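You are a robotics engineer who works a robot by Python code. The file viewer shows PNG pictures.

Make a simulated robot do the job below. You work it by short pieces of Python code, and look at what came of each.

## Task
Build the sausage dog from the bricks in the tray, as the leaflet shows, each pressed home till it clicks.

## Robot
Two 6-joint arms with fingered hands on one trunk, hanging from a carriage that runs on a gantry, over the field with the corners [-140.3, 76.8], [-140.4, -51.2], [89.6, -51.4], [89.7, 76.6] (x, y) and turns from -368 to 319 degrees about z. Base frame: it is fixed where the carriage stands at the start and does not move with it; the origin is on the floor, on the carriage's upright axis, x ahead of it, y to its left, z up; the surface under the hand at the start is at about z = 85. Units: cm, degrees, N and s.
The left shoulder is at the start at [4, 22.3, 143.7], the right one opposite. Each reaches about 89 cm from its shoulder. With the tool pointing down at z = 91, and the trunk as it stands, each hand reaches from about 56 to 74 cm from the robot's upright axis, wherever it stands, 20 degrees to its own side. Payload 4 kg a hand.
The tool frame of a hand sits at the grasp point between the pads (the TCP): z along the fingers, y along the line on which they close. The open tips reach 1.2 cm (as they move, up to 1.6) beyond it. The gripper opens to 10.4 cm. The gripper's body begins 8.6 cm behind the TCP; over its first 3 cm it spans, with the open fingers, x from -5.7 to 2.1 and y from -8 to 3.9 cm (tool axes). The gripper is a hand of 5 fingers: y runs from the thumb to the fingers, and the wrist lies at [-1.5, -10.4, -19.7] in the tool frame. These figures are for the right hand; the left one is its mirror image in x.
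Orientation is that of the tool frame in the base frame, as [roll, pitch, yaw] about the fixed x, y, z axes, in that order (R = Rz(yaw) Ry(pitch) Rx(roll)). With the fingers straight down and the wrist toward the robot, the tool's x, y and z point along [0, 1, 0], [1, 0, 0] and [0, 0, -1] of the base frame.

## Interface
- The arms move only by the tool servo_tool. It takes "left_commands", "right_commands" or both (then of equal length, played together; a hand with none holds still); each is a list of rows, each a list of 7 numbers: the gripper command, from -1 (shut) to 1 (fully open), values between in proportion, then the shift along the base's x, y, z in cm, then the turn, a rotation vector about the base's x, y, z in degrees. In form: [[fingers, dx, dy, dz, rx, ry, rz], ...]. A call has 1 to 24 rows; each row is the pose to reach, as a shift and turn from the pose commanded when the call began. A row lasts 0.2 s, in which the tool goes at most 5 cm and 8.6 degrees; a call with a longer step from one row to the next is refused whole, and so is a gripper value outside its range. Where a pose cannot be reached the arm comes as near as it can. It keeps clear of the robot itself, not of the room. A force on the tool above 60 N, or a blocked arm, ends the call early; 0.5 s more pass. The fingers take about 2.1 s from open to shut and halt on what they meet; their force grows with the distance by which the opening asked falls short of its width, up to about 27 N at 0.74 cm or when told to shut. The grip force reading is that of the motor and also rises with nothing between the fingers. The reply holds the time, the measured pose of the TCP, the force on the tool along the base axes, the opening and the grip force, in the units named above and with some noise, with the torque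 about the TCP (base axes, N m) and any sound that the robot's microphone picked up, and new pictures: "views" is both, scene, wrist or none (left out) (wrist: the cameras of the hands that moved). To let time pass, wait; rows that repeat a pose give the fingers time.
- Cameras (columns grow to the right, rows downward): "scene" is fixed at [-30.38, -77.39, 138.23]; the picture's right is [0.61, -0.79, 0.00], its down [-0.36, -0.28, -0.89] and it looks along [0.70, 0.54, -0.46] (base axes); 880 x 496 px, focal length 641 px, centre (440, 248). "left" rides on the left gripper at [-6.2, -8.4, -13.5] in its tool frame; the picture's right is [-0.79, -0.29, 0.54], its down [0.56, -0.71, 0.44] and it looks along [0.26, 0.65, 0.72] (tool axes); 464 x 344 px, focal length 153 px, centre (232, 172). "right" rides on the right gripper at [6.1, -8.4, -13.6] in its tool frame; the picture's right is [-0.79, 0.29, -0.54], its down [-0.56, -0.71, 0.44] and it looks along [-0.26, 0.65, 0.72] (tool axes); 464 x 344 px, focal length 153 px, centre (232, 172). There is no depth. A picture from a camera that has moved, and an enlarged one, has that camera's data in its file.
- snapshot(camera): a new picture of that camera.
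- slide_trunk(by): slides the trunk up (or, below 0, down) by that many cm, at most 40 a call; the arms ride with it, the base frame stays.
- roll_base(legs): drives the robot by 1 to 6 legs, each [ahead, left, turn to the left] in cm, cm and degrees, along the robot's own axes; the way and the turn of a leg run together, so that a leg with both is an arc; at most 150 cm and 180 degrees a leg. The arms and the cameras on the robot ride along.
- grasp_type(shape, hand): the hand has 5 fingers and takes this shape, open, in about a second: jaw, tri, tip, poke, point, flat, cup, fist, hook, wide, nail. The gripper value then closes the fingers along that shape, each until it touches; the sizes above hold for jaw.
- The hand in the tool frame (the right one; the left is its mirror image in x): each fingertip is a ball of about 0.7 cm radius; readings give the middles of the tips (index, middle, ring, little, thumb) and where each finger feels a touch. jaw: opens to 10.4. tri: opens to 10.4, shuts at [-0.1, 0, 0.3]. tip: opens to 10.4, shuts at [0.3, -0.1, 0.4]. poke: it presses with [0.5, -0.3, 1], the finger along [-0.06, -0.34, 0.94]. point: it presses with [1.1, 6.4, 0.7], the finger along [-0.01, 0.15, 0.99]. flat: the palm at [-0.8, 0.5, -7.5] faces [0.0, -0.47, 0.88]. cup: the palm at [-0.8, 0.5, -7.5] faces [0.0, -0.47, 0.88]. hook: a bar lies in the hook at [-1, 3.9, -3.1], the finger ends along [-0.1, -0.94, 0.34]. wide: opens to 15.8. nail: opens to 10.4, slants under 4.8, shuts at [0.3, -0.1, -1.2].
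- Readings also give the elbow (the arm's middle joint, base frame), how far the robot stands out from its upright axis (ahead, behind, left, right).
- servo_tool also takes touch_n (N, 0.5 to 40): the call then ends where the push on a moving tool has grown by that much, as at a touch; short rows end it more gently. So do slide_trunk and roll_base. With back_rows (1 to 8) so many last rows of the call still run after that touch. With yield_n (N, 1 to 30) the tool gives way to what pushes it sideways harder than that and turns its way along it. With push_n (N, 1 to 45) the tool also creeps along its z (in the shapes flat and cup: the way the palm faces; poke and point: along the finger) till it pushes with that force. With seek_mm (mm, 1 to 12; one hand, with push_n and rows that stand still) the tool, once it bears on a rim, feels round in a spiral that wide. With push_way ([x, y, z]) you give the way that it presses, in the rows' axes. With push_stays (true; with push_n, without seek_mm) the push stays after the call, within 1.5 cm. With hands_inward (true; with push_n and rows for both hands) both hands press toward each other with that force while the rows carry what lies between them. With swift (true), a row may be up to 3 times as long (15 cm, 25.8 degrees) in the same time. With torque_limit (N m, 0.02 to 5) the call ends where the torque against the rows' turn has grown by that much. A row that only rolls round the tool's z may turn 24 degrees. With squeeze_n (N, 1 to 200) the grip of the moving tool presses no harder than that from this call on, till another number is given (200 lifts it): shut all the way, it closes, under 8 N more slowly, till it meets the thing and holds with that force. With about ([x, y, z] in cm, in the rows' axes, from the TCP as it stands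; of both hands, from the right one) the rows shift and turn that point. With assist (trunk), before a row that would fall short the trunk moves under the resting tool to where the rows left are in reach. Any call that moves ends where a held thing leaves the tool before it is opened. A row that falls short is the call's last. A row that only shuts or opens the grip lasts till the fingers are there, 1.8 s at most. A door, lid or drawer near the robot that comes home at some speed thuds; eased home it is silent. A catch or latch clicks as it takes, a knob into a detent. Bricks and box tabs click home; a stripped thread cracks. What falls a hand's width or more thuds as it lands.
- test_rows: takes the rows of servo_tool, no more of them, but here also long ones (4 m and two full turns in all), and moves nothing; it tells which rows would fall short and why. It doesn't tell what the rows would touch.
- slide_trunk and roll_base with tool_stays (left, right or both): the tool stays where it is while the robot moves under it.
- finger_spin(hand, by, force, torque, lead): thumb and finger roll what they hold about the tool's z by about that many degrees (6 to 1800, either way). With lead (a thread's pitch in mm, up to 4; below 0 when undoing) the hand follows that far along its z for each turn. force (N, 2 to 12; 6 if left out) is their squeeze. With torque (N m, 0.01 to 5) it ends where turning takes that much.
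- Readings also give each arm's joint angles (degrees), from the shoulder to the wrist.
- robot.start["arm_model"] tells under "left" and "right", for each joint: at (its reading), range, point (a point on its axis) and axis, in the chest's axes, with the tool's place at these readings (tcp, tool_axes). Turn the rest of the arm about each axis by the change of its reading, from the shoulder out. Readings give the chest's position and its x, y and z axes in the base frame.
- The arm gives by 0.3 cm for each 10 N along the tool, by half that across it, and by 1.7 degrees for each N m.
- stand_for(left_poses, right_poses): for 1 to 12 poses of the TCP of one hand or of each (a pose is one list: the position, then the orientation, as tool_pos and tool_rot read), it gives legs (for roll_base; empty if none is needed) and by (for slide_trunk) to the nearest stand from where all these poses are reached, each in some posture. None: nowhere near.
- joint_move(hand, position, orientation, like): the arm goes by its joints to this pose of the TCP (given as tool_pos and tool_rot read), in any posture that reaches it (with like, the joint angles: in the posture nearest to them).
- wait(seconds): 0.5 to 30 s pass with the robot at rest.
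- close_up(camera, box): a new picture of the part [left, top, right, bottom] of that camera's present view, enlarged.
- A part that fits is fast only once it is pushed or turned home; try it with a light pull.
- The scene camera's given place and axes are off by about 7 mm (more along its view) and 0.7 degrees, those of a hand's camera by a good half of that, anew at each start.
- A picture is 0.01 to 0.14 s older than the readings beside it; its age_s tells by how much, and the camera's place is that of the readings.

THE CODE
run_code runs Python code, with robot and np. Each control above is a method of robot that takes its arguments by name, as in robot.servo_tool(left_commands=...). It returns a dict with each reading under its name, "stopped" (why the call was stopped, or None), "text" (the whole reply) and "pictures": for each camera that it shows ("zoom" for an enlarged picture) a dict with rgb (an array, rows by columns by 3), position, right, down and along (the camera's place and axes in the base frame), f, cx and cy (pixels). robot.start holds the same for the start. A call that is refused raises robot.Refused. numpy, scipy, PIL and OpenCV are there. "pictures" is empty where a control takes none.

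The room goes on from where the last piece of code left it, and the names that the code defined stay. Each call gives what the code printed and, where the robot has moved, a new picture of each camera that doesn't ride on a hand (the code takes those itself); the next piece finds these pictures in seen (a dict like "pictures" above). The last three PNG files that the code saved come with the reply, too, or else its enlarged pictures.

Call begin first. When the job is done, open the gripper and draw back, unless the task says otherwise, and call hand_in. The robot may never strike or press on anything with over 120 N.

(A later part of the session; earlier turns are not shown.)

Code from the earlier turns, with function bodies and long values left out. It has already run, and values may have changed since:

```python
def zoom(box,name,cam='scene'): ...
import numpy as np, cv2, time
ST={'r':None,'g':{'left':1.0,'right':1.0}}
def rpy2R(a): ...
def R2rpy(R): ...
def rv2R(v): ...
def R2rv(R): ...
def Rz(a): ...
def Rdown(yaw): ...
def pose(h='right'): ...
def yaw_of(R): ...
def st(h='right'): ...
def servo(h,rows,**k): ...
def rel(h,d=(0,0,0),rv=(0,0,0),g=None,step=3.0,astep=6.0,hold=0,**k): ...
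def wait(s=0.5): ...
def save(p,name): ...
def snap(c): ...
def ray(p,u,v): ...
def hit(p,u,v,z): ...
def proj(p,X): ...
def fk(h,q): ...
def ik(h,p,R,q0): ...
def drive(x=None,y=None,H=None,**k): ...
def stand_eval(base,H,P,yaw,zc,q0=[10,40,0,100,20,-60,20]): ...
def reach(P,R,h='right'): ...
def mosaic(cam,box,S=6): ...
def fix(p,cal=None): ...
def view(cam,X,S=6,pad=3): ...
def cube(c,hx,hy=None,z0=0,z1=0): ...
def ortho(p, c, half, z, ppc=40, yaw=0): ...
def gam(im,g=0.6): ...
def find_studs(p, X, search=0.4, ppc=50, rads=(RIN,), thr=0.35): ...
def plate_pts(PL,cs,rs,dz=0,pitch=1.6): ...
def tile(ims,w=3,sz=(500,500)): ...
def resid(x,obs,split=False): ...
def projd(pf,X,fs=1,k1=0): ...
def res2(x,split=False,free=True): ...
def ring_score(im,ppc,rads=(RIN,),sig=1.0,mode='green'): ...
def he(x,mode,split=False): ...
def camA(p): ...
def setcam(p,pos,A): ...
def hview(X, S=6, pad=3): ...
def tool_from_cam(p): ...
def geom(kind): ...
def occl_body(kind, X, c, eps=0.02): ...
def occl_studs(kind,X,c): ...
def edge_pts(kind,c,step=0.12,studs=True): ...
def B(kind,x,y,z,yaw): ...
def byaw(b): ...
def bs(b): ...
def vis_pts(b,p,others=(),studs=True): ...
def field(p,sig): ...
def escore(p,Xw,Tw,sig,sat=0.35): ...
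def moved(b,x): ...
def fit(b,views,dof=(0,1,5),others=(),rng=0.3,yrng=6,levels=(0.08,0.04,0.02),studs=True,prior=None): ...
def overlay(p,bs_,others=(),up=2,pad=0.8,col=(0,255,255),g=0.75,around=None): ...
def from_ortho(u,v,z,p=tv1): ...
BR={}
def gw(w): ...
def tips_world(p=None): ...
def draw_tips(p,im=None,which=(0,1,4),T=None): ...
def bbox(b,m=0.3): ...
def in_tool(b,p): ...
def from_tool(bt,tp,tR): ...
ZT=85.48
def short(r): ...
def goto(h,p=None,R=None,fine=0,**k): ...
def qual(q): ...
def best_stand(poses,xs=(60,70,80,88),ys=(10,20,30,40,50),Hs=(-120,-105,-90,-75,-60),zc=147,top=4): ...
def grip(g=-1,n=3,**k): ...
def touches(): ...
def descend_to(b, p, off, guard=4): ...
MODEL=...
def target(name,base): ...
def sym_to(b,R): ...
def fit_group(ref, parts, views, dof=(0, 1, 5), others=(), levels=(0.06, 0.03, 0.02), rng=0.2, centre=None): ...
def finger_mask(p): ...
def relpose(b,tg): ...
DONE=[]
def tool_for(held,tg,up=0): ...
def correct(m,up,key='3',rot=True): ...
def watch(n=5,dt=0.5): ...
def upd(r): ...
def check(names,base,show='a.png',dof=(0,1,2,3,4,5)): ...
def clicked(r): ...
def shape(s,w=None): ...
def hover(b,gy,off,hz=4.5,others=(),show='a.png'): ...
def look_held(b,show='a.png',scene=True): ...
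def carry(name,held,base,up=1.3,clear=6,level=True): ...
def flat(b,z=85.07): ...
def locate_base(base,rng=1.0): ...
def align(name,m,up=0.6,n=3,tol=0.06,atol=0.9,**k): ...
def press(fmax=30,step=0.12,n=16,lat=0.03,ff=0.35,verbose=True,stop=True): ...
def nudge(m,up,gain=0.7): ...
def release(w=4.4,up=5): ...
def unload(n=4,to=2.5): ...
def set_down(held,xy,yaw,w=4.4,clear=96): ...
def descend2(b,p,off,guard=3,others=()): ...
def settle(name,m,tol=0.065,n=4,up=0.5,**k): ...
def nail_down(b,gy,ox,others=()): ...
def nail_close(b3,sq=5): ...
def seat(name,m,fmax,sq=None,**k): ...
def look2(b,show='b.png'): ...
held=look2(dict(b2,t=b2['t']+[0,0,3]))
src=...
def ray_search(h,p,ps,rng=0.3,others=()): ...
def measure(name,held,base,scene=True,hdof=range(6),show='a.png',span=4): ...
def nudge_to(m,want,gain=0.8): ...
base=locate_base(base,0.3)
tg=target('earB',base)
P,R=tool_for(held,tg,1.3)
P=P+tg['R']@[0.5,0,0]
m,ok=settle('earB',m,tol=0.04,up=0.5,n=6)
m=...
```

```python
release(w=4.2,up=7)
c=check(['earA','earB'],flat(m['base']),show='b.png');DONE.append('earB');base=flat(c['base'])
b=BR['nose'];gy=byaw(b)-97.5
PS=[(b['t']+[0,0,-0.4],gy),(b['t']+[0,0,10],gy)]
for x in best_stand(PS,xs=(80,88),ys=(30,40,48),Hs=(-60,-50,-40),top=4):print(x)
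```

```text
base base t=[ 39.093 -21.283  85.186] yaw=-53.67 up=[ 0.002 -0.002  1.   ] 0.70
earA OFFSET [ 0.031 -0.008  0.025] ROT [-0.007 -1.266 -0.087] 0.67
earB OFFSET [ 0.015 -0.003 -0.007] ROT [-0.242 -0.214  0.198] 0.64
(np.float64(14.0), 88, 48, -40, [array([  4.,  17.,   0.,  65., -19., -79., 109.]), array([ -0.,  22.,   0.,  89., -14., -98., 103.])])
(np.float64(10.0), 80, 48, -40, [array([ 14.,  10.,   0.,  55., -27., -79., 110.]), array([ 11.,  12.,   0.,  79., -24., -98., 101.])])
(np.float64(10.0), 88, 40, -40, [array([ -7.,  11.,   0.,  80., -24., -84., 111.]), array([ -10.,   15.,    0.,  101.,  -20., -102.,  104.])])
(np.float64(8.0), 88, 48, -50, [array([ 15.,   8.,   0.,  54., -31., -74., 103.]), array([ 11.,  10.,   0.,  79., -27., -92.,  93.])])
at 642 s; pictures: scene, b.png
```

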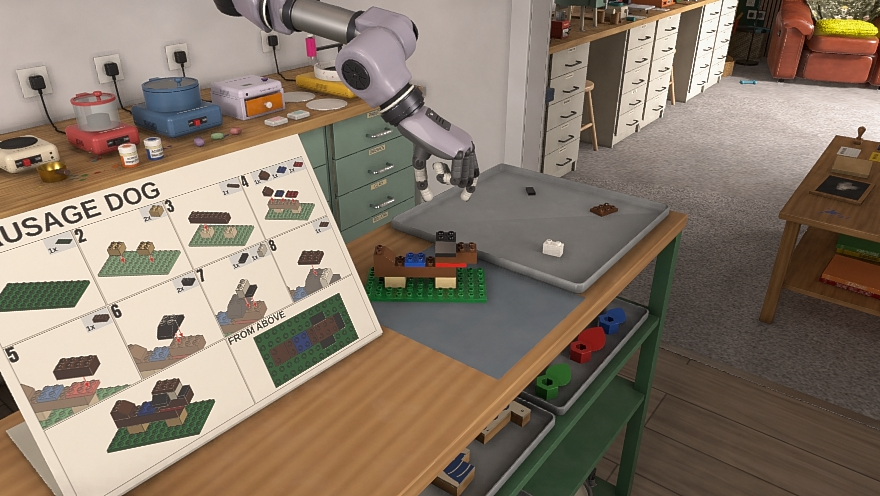

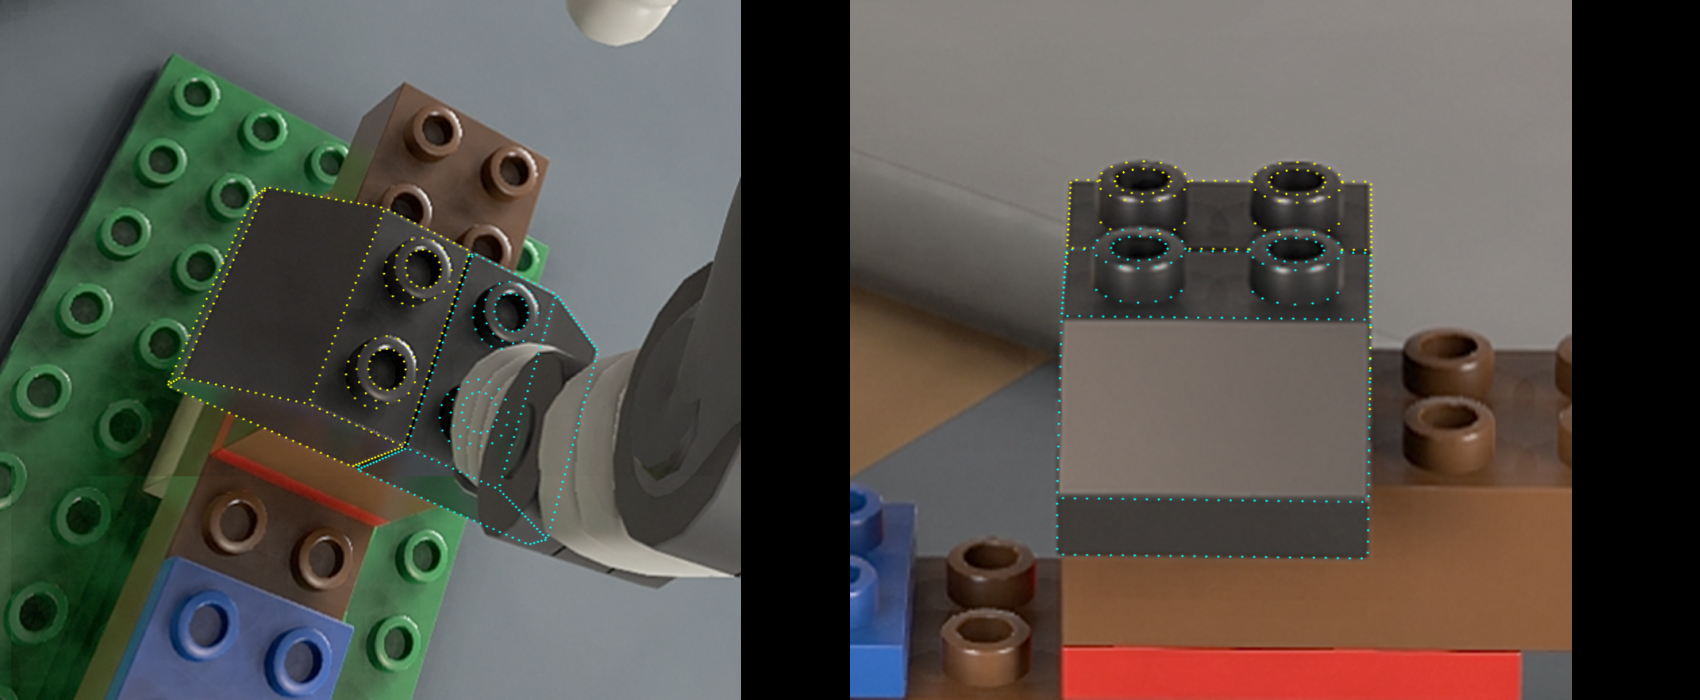

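```python
zc=ST['r']['chest position'][2]
for q in ([62,20,0,135,0,-50,0],[55,15,0,138,0,-60,0],[60,10,0,138,0,-80,0]):
    pp,RR,pts=fk('left',q);print(pp+[0,0,zc],np.hypot(*pp[:2]),'\n',pts[3:]+[0,0,zc])
p=snap('left');save(cv2.resize(p['rgb'],None,fx=2,fy=2),'a.png');st('left')
```

```text
[ 42.121  33.662 181.78 ] 53.91903099207221 
 [[ 33.972  34.068 134.43 ]
 [ 34.238  32.412 144.624]
 [ 26.993  33.212 165.297]
 [ 29.96   33.375 169.923]]
[ 46.843  32.465 174.038] 56.993307142050476 
 [[ 32.964  31.205 130.353]
 [ 33.841  29.83  140.554]
 [ 28.221  31.834 161.647]
 [ 32.208  32.13  165.421]]
[ 48.681  31.876 170.527] 58.189019472451754 
 [[ 34.862  28.275 132.616]
 [ 34.759  27.352 142.904]
 [ 27.528  30.804 163.309]
 [ 32.343  31.31  165.914]]
left p [139.51 -20.12 173.39] yaw -115.7 z [ 0.503 -0.857 -0.113] F [-0.1, 0.02, -0.18] w 10.37 gf 0.1 q [62.1, 20.5, 0.0, 112.1, 0.4, -55.3, 0.0] base [87.69, 29.57, -78.6] chest 146.93
at 642 s; pictures: a.png
```

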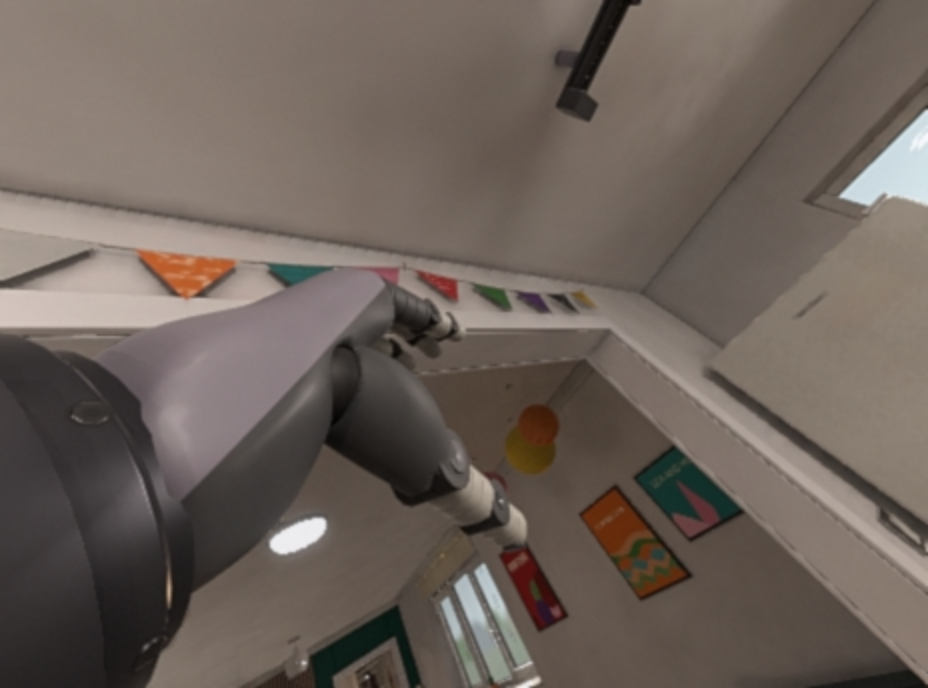

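```python
pp,RR,pts=fk('left',[55,15,0,136,0,-60,0]);A=Rz(ST['r']['robot x, y, heading'][2])
goto('left',A@pp+ST['r']['chest position'],A@RR);st('left')
goto('right',[50,-22,102]);goto('right',[54,-18,101],Rdown(-140));shape('nail',4.3)
drive(88,45,-45);st()
src=r'''
def nail_down(b,gy,ox,want=0.0):
    b2,p=hover(b,gy,[ox,-0.03,0],hz=2.2,show=None);b2=fit(flat(b2,ZT),[p],rng=0.2,yrng=0)
    dy=(byaw(in_tool(b2,p))-want+45)%90-45
    if abs(dy)>1.0:
        rel('right',rv=[0,0,-dy]);wait();p=hview(bbox(b2,1));p['mask']=finger_mask(p);b2=fit(b2,[p],rng=0.2,yrng=0)
    descend_to(b2,p,[ox,-0.03,0.3],guard=2);wait()
    p=hview(bbox(b2,1));p['mask']=finger_mask(p);b3=fit(b2,[p],rng=0.2,yrng=0);print(bs(in_tool(b3,p)))
    tp,tR=tool_from_cam(p);d=b3['t']-(tp+tR@[ox,-0.03,0]);rel('right',[d[0]*.7,d[1]*.7,0])
    rel('right',[0,0,-1.1],step=0.07,touch_n=2);wait();st()
    p=hview(bbox(b3,2));p['mask']=finger_mask(p);b3=fit(b3,[p],rng=0.2,yrng=0);print(bs(in_tool(b3,p)));save(overlay(p,b3,pad=2,g=0.6),'a.png')
    return b3
'''
open('lib2.py','a').write(src);exec(src)
b3=nail_down(b,gy,0.3,want=-7.5)
```

```text
left p [129.53 -11.02 173.44] yaw 173.1 z [ 0.394 -0.915  0.086] F [-0.1, -0.1, 0.3] w 10.37 gf 0.1 q [55.3, 14.8, 0.0, 135.8, -0.3, -60.0, 0.0] base [87.69, 29.57, -78.6] chest 146.93
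right p [ 86.44 -13.47 100.77] yaw -106.5 z [ 0.001  0.003 -1.   ] F [-0.9, -0.2, -0.3] w 4.23 gf 0.0 q [-6.3, 14.6, 0.0, 109.4, -18.4, -86.4, 63.7] base [88.54, 44.58, -45.2] chest 146.78
t12 t=[ 81.917 -15.274  85.282] yaw=-48.55 up=[0. 0. 1.] 0.68 | in tool t12 t=[0.385 0.108 2.25 ] yaw=-7.24 up=[-0.002 -0.003 -1.   ]
t12 t=[0.422 0.055 0.498] yaw=-7.19 up=[-0.002 -0.003 -1.   ]
STOPPED: stopped in row 16 (right hand): the force on the tool changed by as much as was asked; the commanded pose now lies on the row's line, as far along as the tool got
right p [ 81.62 -15.11  84.97] yaw -145.8 z [ 0.001  0.001 -1.   ] F [-0.26, 0.12, 1.24] w 4.2 gf 0.0 q [3.7, 11.1, 0.0, 68.2, -25.8, -79.8, 105.8] base [88.55, 44.63, -45.2] chest 146.78
t12 t=[ 0.435 -0.103 -0.443] yaw=-7.37 up=[-0.001 -0.001 -1.   ]
at 666 s; pictures: scene, a.png
```

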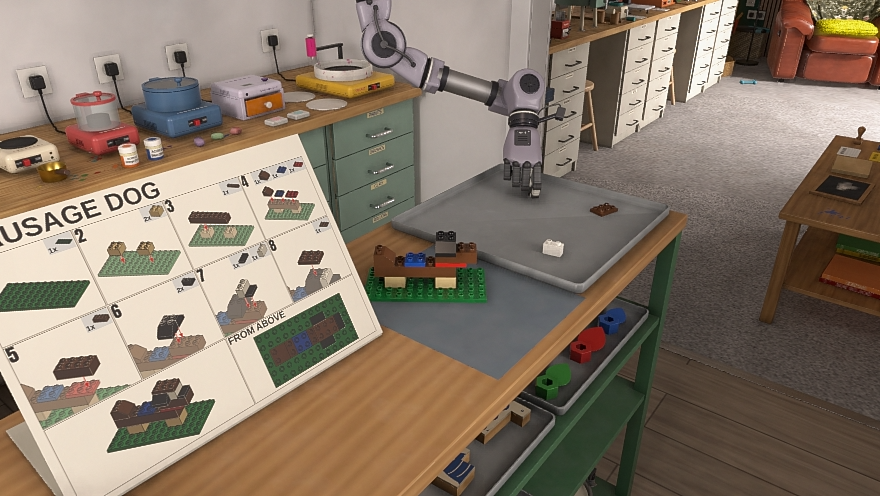

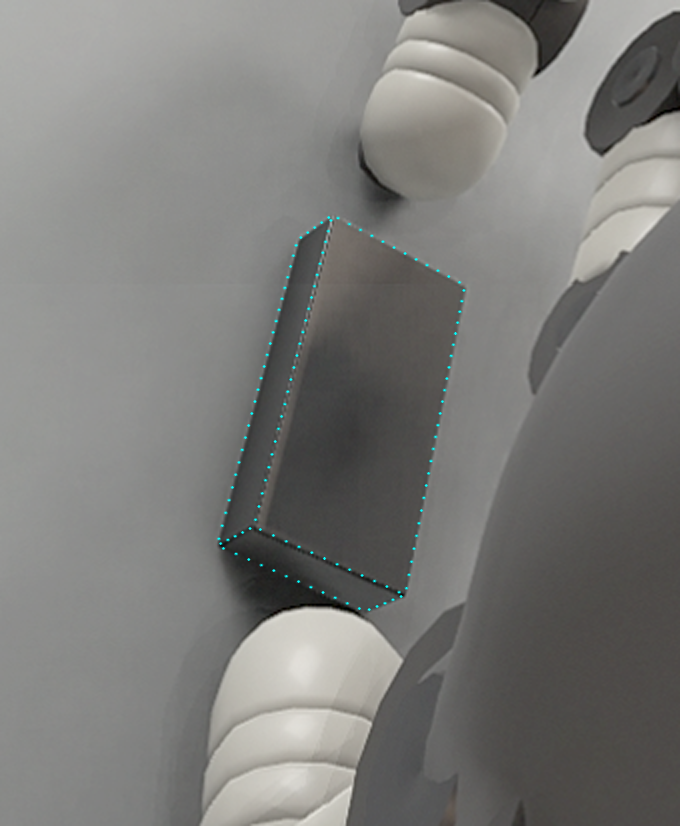

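```python
rel('right',[0,0,0.12]);rel('right',pose()[1]@[0.12,-0.03,0],hold=2);rel('right',[0,0,-0.1],hold=2)
p=hview(bbox(b3,1));p['mask']=finger_mask(p);b3=fit(b3,[p],rng=0.2,yrng=0);print(bs(in_tool(b3,p)))
held=nail_close(b3)
```

```text
t12 t=[ 0.235 -0.125 -0.448] yaw=-6.99 up=[-0.001 -0.002 -1.   ]
['right_touch: [[1.1, 2.3, -0.49], -, -, -, -]']
right p [ 81.86 -15.1   84.93] yaw -145.9 z [ 0.002  0.003 -1.   ] F [0.35, 0.31, 3.02] w 2.76 gf 5.2 q [4.1, 11.0, 0.0, 67.6, -25.7, -79.6, 105.9] base [88.55, 44.63, -45.2] chest 146.78
['right_touch: [[0.72, 1.43, -1.11], -, -, -, [0.11, -1.73, -1.07]]'] [[0.76, 1.96, -1.18], [-0.99, -0.39, -5.59], [-2.69, -0.67, -6.34], [-4.2, -0.86, -6.79], [0.04, -2.37, -1.35]]
right p [ 81.89 -15.2   86.49] yaw -145.9 z [ 0.     0.002 -1.   ] F [-0.01, 0.08, 0.17] w 2.5 gf 5.1 q [3.5, 11.3, 0.0, 71.4, -25.2, -82.4, 104.5] base [88.55, 44.63, -45.2] chest 146.78
held t12 t=[ 0.124 -0.167 -0.191] yaw=-8.53 up=[ 0.179  0.034 -0.983] 0.77 world t12 t=[ 82.165 -15.161  86.706] yaw=-47.31 up=[ 0.072 -0.17   0.983]
2.5 [[0.82, 1.83, -1.09], [-1.02, -0.26, -5.69], [-2.68, -0.46, -6.27], [-4.28, -0.69, -6.87], [0.03, -2.13, -1.26]] ['right_touch: [[0.24, 1.36, -0.55], -, -, -, [0.04, -1.74, -0.64]]']
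at 673 s; pictures: scene, b.png
```

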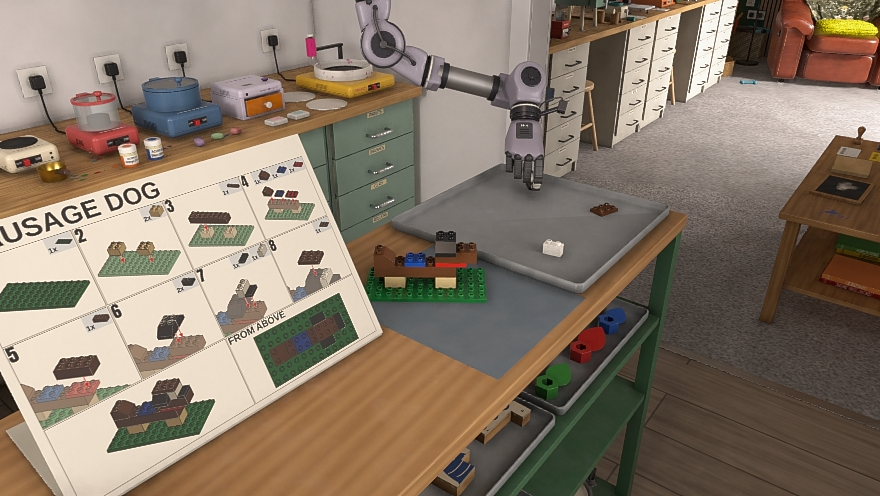

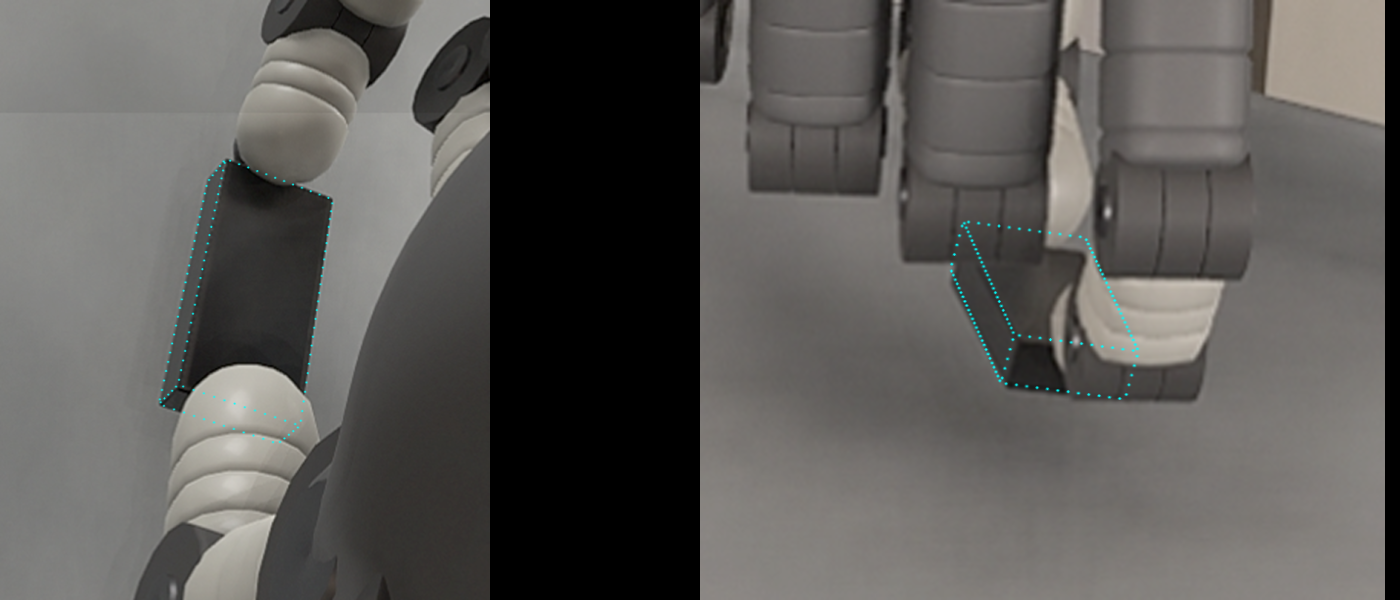

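```python
r=rel('right',[0,0,8],step=1.5);r=goto('right',[78,-18,101],Rdown(-128),step=1.5)
r=drive(88,38,-70);st();r=wait()
held=look_held(from_tool(held,*pose()),None,scene=False)
base=locate_base(base,0.3)
carry('nose',held,base,up=2.0,clear=6);st()
m=measure('nose',held,base)
```

```text
right p [ 52.76 -14.98 100.81] yaw -152.2 z [-0.002  0.001 -1.   ] F [-0.7, 0.1, 0.1] w 2.49 gf 4.8 q [-6.7, 28.8, 0.0, 104.0, -8.4, -94.3, 86.3] base [88.3, 38.46, -69.3] chest 146.79
held t12 t=[ 0.079 -0.076 -0.06 ] yaw=-9.11 up=[ 0.142  0.006 -0.99 ] 0.67 world t12 t=[ 52.848 -14.973 100.995] yaw=-53.10 up=[ 0.063 -0.129  0.99 ]
2.49 [[0.82, 1.83, -1.09], [-1.02, -0.26, -5.69], [-2.68, -0.46, -6.27], [-4.28, -0.69, -6.87], [0.03, -2.13, -1.26]] ['right_touch: [[0.29, 1.43, -0.48], -, -, -, [-0.02, -1.76, -0.65]]']
scene base base t=[ 39.103 -21.268  85.07 ] yaw=-53.66 up=[0. 0. 1.] 0.66
to [ 43.27  -27.041  94.04 ] -152.67388385310133 (array([ 11.,  33.,   0.,  62.,  -4., -61.,  85.]), 0.0, 54, array([ 54.,  13., 119.]), array([ 51., -18., 113.]))
right p [ 43.41 -26.82  94.21] yaw -152.5 z [ 0.061 -0.129 -0.99 ] F [-0.48, 0.42, 0.15] w 2.6 gf 5.4 q [9.9, 32.8, 0.0, 63.6, -3.8, -61.1, 85.3] base [88.3, 38.45, -69.3] chest 146.79
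base [ 39.169 -21.291  85.227] -53.65 0.66 | held t12 t=[ 0.138 -0.105 -0.13 ] yaw=-8.25 up=[ 0.12  -0.013 -0.993] 0.76 
   hand OFFSET [-0.073  0.176  2.137] ROT [-1.211 -0.973 -0.697]
   both OFFSET [-0.045  0.218  2.189] ROT [ 1.418 -1.501 -0.745] 0.67
at 684 s; pictures: scene, a.png
```

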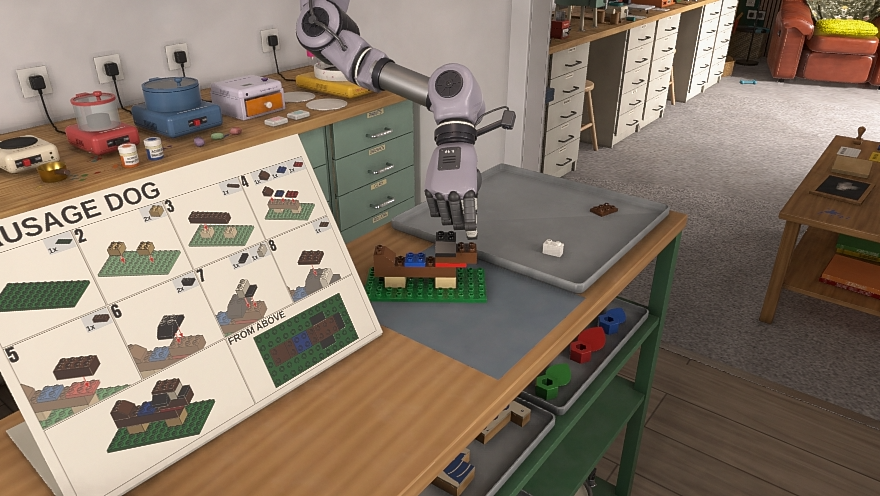

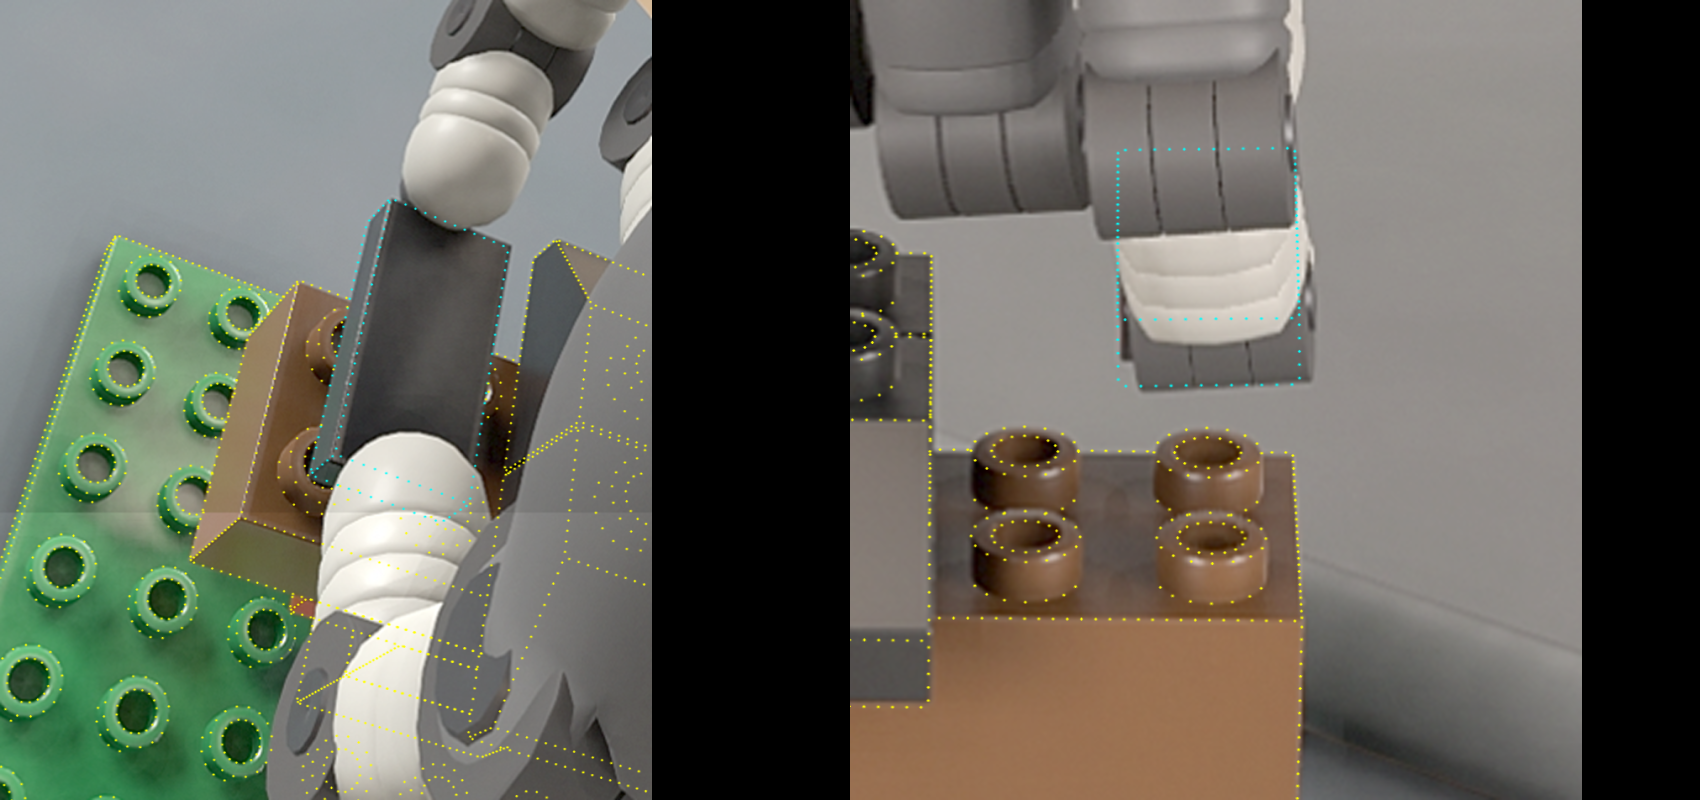

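```python
Pk,Rk=pose()
goto('right',Pk+[0,0,3],step=1);goto('right',Pk+[0,0,3],Rz(42)@Rk,astep=4);wait();st()
def inhand(held,base,show='a.png'):
    hb=from_tool(held,*pose());reg=np.vstack([bbox(hb,1),bbox(target('head',base),2),bbox(dict(hb,t=np.r_[hb['t'][:2],85.1]),3)])
    p=hview(reg);hb=from_tool(held,*tool_from_cam(p));p['mask']=finger_mask(p)
    b2=fit_group(base,[base]+[target(n,base) for n in DONE],[p],dof=(0,1,5),others=[hb],centre=hb['t']-[0,0,5],rng=0.3,levels=(0.06,0.03))
    b2=fit_group(b2,[b2]+[target(n,b2) for n in DONE],[p],dof=range(6),others=[hb],centre=hb['t']-[0,0,5],rng=0,levels=(0.03,0.018))
    ps=view('scene',reg);ps['mask']=finger_mask(ps,0.8)
    b3=fit_group(b2,[b2]+[target(n,b2) for n in DONE],[ps],dof=(0,1,5),others=[hb],centre=hb['t']-[0,0,5],rng=0.2,levels=(0.06,0.03))
    dR=b2['R']@b3['R'].T;ps=setcam(ps,b2['t']+dR@(ps['position']-b3['t']),dR@camA(ps))
    h2=fit(hb,[p],dof=range(6),rng=0.1,yrng=0,levels=(0.05,0.03,0.018))
    h3=fit(ray_search(h2,p,ps,0.4),[p,ps],dof=range(6),rng=0,levels=(0.03,0.02,0.012));print(bs(in_tool(h2,p)),'\n',bs(in_tool(h3,p)),h3['score'])
    save(tile([overlay(p,h3,up=4,pad=0.8,g=0.55),overlay(ps,h3,up=5,pad=1.2,g=0.55)],2,(850,800)),show)
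    return in_tool(h3,p),p,ps,h3
ht,p,ps,h3=inhand(m['held'],flat(m['base']))
```

```text
right p [ 43.37 -27.1   97.28] yaw -111.0 z [ 0.13  -0.054 -0.99 ] F [-0.02, 0.0, -0.14] w 2.51 gf 4.8 q [-0.7, 45.8, 0.0, 74.3, 29.3, -43.5, 42.1] base [88.3, 38.45, -69.3] chest 146.79
t12 t=[ 0.09  -0.057 -0.115] yaw=-9.51 up=[ 0.208  0.028 -0.978] 
 t12 t=[ 0.152 -0.136 -0.239] yaw=-9.44 up=[ 0.182  0.007 -0.983] 0.6432319735431962
at 688 s; pictures: scene, a.png
```

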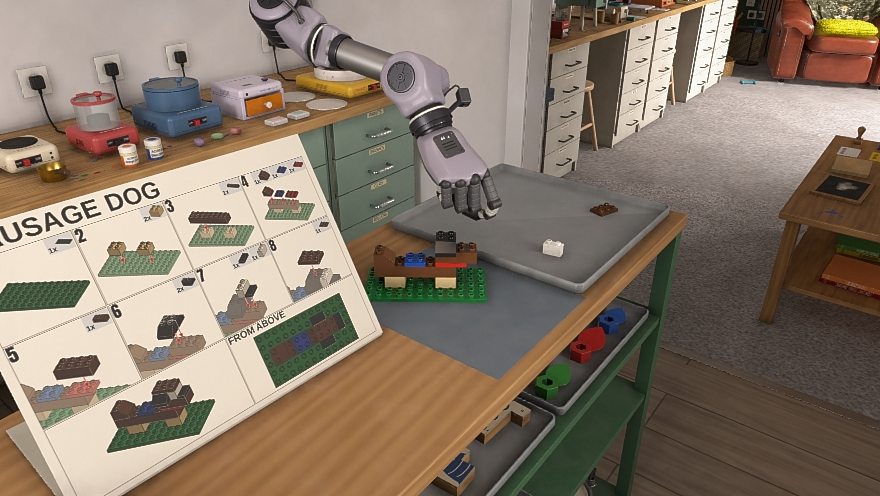

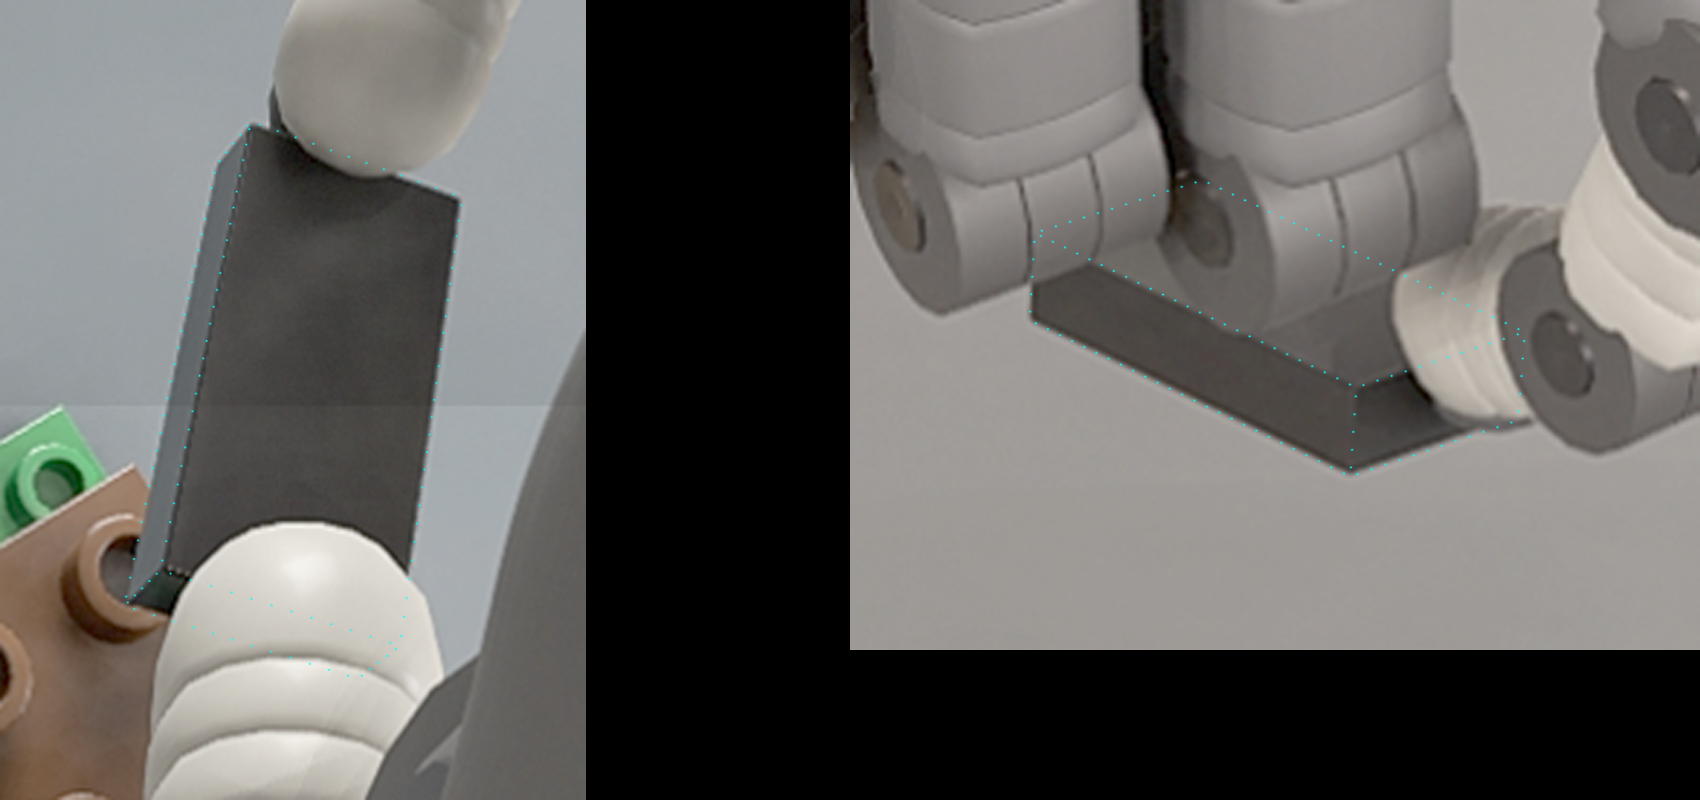

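```python
s=open('lib2.py').read()
i=s.find('def tool_for');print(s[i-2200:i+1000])
st();print(bs(ht));print(Pk,yaw_of(Rk),Rk[:,2])
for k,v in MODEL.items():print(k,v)
ps=view('scene',np.vstack([bbox(base,3),bbox(base,3)+[0,0,16]]),S=4);save(ps,'a.png')
```

```text
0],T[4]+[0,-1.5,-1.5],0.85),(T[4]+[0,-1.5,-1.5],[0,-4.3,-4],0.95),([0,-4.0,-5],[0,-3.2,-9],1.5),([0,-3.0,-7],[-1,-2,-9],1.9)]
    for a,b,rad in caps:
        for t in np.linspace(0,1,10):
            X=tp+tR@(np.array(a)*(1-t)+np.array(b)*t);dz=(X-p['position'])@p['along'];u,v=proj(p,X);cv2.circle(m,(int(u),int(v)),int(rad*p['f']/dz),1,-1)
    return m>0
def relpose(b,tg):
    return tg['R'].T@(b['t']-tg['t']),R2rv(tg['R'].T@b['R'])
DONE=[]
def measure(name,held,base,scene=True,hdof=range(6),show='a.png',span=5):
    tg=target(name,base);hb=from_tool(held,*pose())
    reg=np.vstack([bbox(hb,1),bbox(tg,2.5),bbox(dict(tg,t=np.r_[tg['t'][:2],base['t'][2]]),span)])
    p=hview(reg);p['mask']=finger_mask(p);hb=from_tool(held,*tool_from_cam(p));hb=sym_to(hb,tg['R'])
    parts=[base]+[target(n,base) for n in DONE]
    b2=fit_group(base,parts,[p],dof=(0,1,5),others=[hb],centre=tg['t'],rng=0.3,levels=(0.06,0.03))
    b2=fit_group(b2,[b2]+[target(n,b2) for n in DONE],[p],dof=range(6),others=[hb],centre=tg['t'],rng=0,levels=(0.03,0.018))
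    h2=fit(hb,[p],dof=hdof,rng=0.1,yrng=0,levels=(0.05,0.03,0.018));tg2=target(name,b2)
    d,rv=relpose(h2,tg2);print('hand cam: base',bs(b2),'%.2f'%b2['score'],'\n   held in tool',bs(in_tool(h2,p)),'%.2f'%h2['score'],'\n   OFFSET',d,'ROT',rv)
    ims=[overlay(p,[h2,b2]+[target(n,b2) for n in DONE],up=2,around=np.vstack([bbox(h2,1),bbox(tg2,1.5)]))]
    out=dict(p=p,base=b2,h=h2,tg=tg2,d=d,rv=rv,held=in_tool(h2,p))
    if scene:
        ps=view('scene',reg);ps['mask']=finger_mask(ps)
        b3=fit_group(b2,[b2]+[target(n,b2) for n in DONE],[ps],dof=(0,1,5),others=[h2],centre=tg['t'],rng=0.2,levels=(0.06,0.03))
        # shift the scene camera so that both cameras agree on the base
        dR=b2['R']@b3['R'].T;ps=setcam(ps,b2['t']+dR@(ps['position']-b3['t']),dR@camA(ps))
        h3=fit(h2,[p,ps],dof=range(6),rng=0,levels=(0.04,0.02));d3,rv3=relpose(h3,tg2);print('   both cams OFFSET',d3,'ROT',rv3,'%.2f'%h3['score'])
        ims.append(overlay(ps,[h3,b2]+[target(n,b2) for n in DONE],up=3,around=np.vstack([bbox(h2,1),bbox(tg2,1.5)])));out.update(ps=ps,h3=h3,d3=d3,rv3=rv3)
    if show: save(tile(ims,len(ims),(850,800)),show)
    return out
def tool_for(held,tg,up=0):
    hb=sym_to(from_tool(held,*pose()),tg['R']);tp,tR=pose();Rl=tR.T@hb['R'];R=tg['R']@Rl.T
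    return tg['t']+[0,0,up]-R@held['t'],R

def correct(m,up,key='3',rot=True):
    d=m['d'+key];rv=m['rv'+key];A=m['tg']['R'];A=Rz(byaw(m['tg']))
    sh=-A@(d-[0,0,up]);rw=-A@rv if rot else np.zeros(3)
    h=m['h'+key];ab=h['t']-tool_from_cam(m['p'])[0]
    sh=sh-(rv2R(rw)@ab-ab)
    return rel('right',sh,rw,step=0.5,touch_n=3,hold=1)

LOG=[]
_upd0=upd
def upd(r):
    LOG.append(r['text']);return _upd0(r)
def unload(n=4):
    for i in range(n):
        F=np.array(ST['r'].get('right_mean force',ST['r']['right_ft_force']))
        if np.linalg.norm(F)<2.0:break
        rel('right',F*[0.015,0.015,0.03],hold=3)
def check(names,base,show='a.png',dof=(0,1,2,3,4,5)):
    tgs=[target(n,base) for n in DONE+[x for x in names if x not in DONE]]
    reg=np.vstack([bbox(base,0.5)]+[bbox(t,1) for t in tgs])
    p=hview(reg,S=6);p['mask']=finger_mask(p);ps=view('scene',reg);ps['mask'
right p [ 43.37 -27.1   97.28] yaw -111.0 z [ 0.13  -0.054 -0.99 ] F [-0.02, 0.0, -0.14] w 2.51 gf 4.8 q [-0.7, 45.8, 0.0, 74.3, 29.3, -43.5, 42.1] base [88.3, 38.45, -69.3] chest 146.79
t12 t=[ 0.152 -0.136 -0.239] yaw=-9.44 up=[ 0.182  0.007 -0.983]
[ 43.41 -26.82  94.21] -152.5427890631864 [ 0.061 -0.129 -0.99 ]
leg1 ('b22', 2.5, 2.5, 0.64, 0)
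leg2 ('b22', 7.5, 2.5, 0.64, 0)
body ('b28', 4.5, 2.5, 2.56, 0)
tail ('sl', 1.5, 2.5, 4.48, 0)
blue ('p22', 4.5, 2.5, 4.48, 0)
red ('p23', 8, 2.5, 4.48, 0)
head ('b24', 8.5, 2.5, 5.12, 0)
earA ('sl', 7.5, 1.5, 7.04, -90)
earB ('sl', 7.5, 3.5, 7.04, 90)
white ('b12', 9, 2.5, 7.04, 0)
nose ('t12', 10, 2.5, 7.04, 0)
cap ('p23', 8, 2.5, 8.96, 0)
at 688 s; pictures: a.png
```

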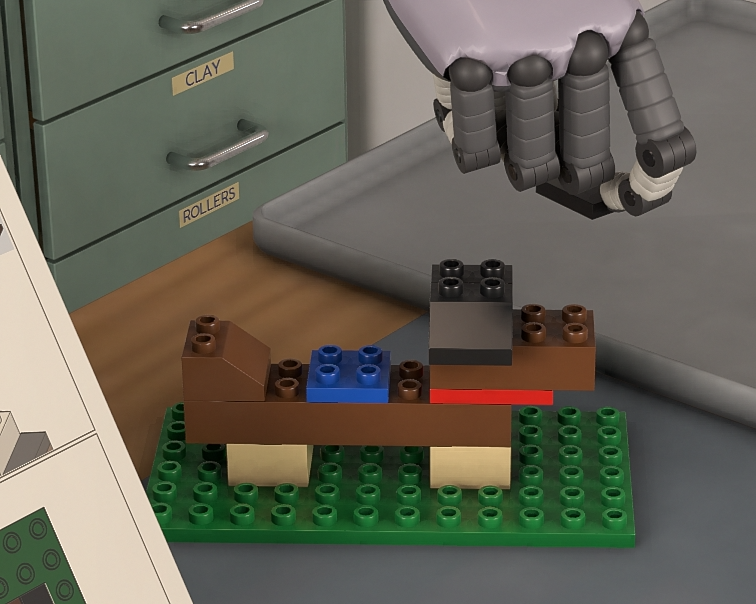

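```python
ht_nose=dict(ht)
goto('right',[Pk[0],Pk[1],97.3],Rk);wait()
P,R=tool_for(ht_nose,target('nose',base),1.0);print(P,yaw_of(R),R[:,2],reach(P,R))
goto('right',P,R,fine=1,step=1.0,touch_n=3);wait();st()
def measure_fixed(name,held,base,show='a.png',span=4):
    m=measure(name,held,base,show=None,span=span)
    hf=sym_to(from_tool(held,*tool_from_cam(m['p'])),m['tg']['R']);d,rv=relpose(hf,m['tg']);print('   FIXED OFFSET',d,'ROT',rv)
    m['free']=(m['d3'],m['rv3'],m['h3']);m.update(h3=hf,d3=d,rv3=rv,held=held)
    if show:
        al=[hf,m['base']]+[target(n,m['base']) for n in DONE];ar=np.vstack([bbox(hf,1),bbox(m['tg'],1.5)])
        save(tile([overlay(m['p'],al,up=2,around=ar,g=0.6),overlay(m['ps'],al,up=3,around=ar,g=0.6)],2,(850,800)),show)
    return m
m=measure_fixed('nose',ht_nose,base)
```

```text
[ 43.199 -27.036  92.848] -152.9446758095857 [ 0.076 -0.165 -0.983] (array([ 10.,  32.,   0.,  61.,  -5., -56.,  88.]), 0.0, 55, array([ 54.,  13., 119.]), array([ 50., -18., 112.]))
right p [ 43.3  -27.16  92.94] yaw -152.8 z [ 0.078 -0.167 -0.983] F [0.46, 0.23, -0.05] w 2.55 gf 4.9 q [9.9, 32.2, 0.0, 60.8, -4.6, -56.4, 87.4] base [88.3, 38.45, -69.3] chest 146.79
base [ 39.203 -21.302  85.073] -53.72 0.64 | held t12 t=[ 0.134 -0.089 -0.15 ] yaw=-8.44 up=[ 0.134 -0.016 -0.991] 0.73 
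   hand OFFSET [ 0.099 -0.05   0.91 ] ROT [-1.832 -2.477 -0.651]
   both OFFSET [ 0.082 -0.108  0.84 ] ROT [-3.326 -2.451  0.09 ] 0.67
   FIXED OFFSET [ 0.108 -0.003  1.   ] ROT [-0.072  0.047  0.287]
at 694 s; pictures: scene, a.png
```

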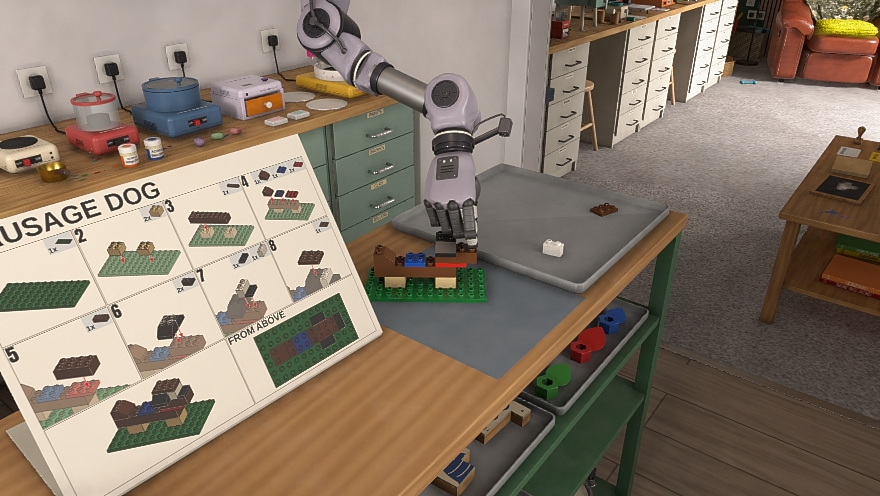

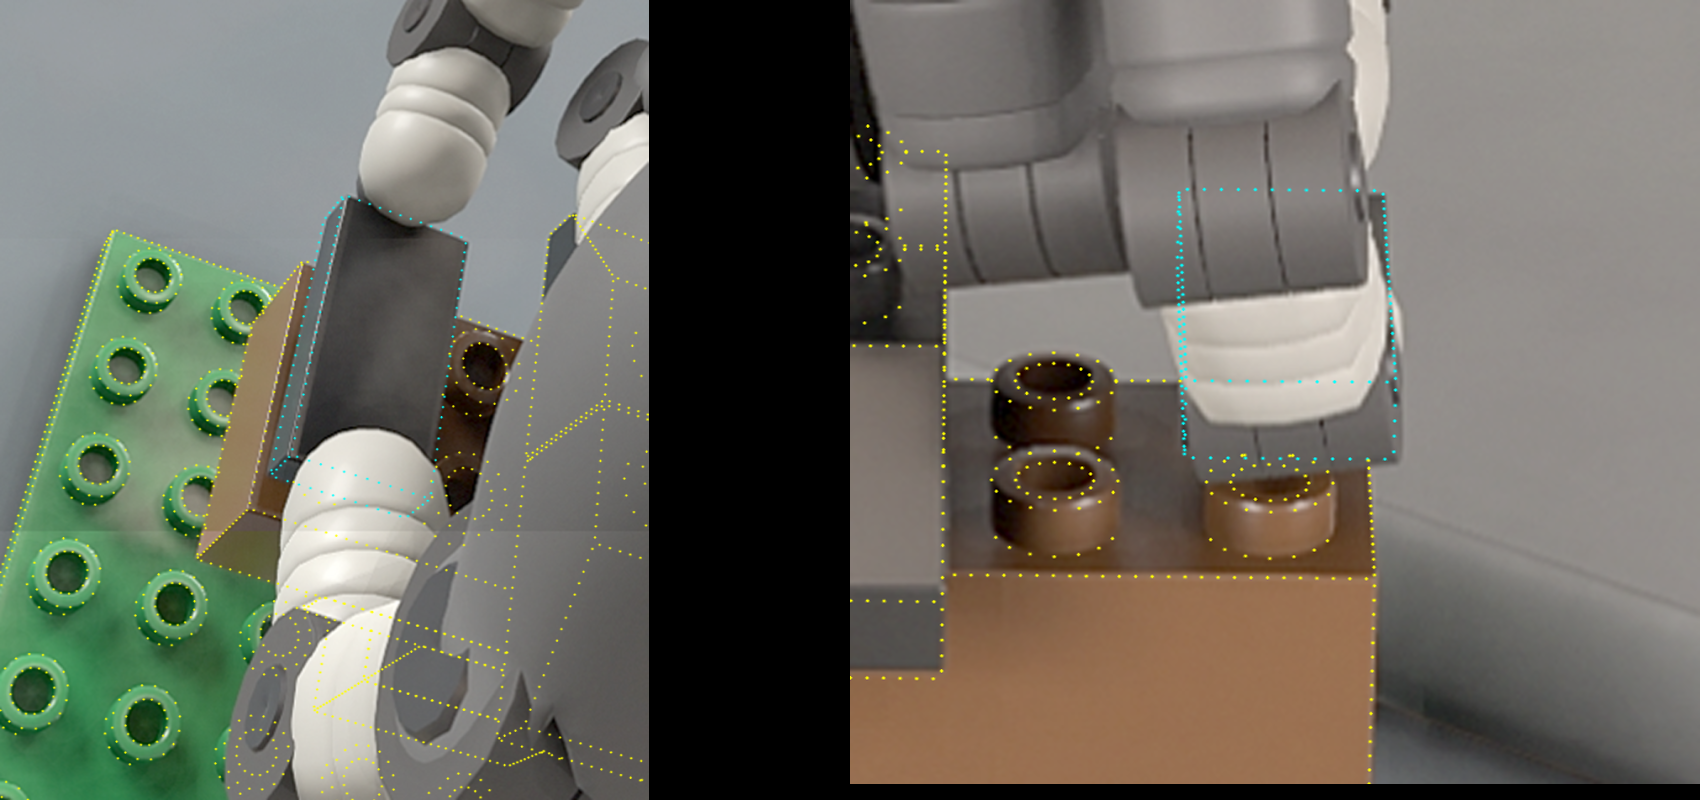

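```python
nudge(m,0.5,0.8);wait();st();m=measure_fixed('nose',ht_nose,m['base'])
```

```text
right p [ 43.25 -27.19  92.38] yaw -152.7 z [ 0.078 -0.167 -0.983] F [-0.14, 0.07, -0.06] w 2.55 gf 5.2 q [10.3, 31.8, 0.0, 59.5, -5.1, -55.4, 87.6] base [88.3, 38.45, -69.3] chest 146.79
base [ 39.146 -21.282  85.107] -53.69 0.65 | held t12 t=[ 0.2   -0.198 -0.295] yaw=-7.97 up=[ 0.128  0.032 -0.991] 0.75 
   hand OFFSET [0.138 0.054 0.549] ROT [ 0.908 -3.247 -1.027]
   both OFFSET [ 0.095 -0.038  0.396] ROT [ 0.265 -3.465 -0.594] 0.69
   FIXED OFFSET [ 0.092 -0.002  0.486] ROT [-0.008  0.06   0.285]
at 695 s; pictures: scene, a.png
```

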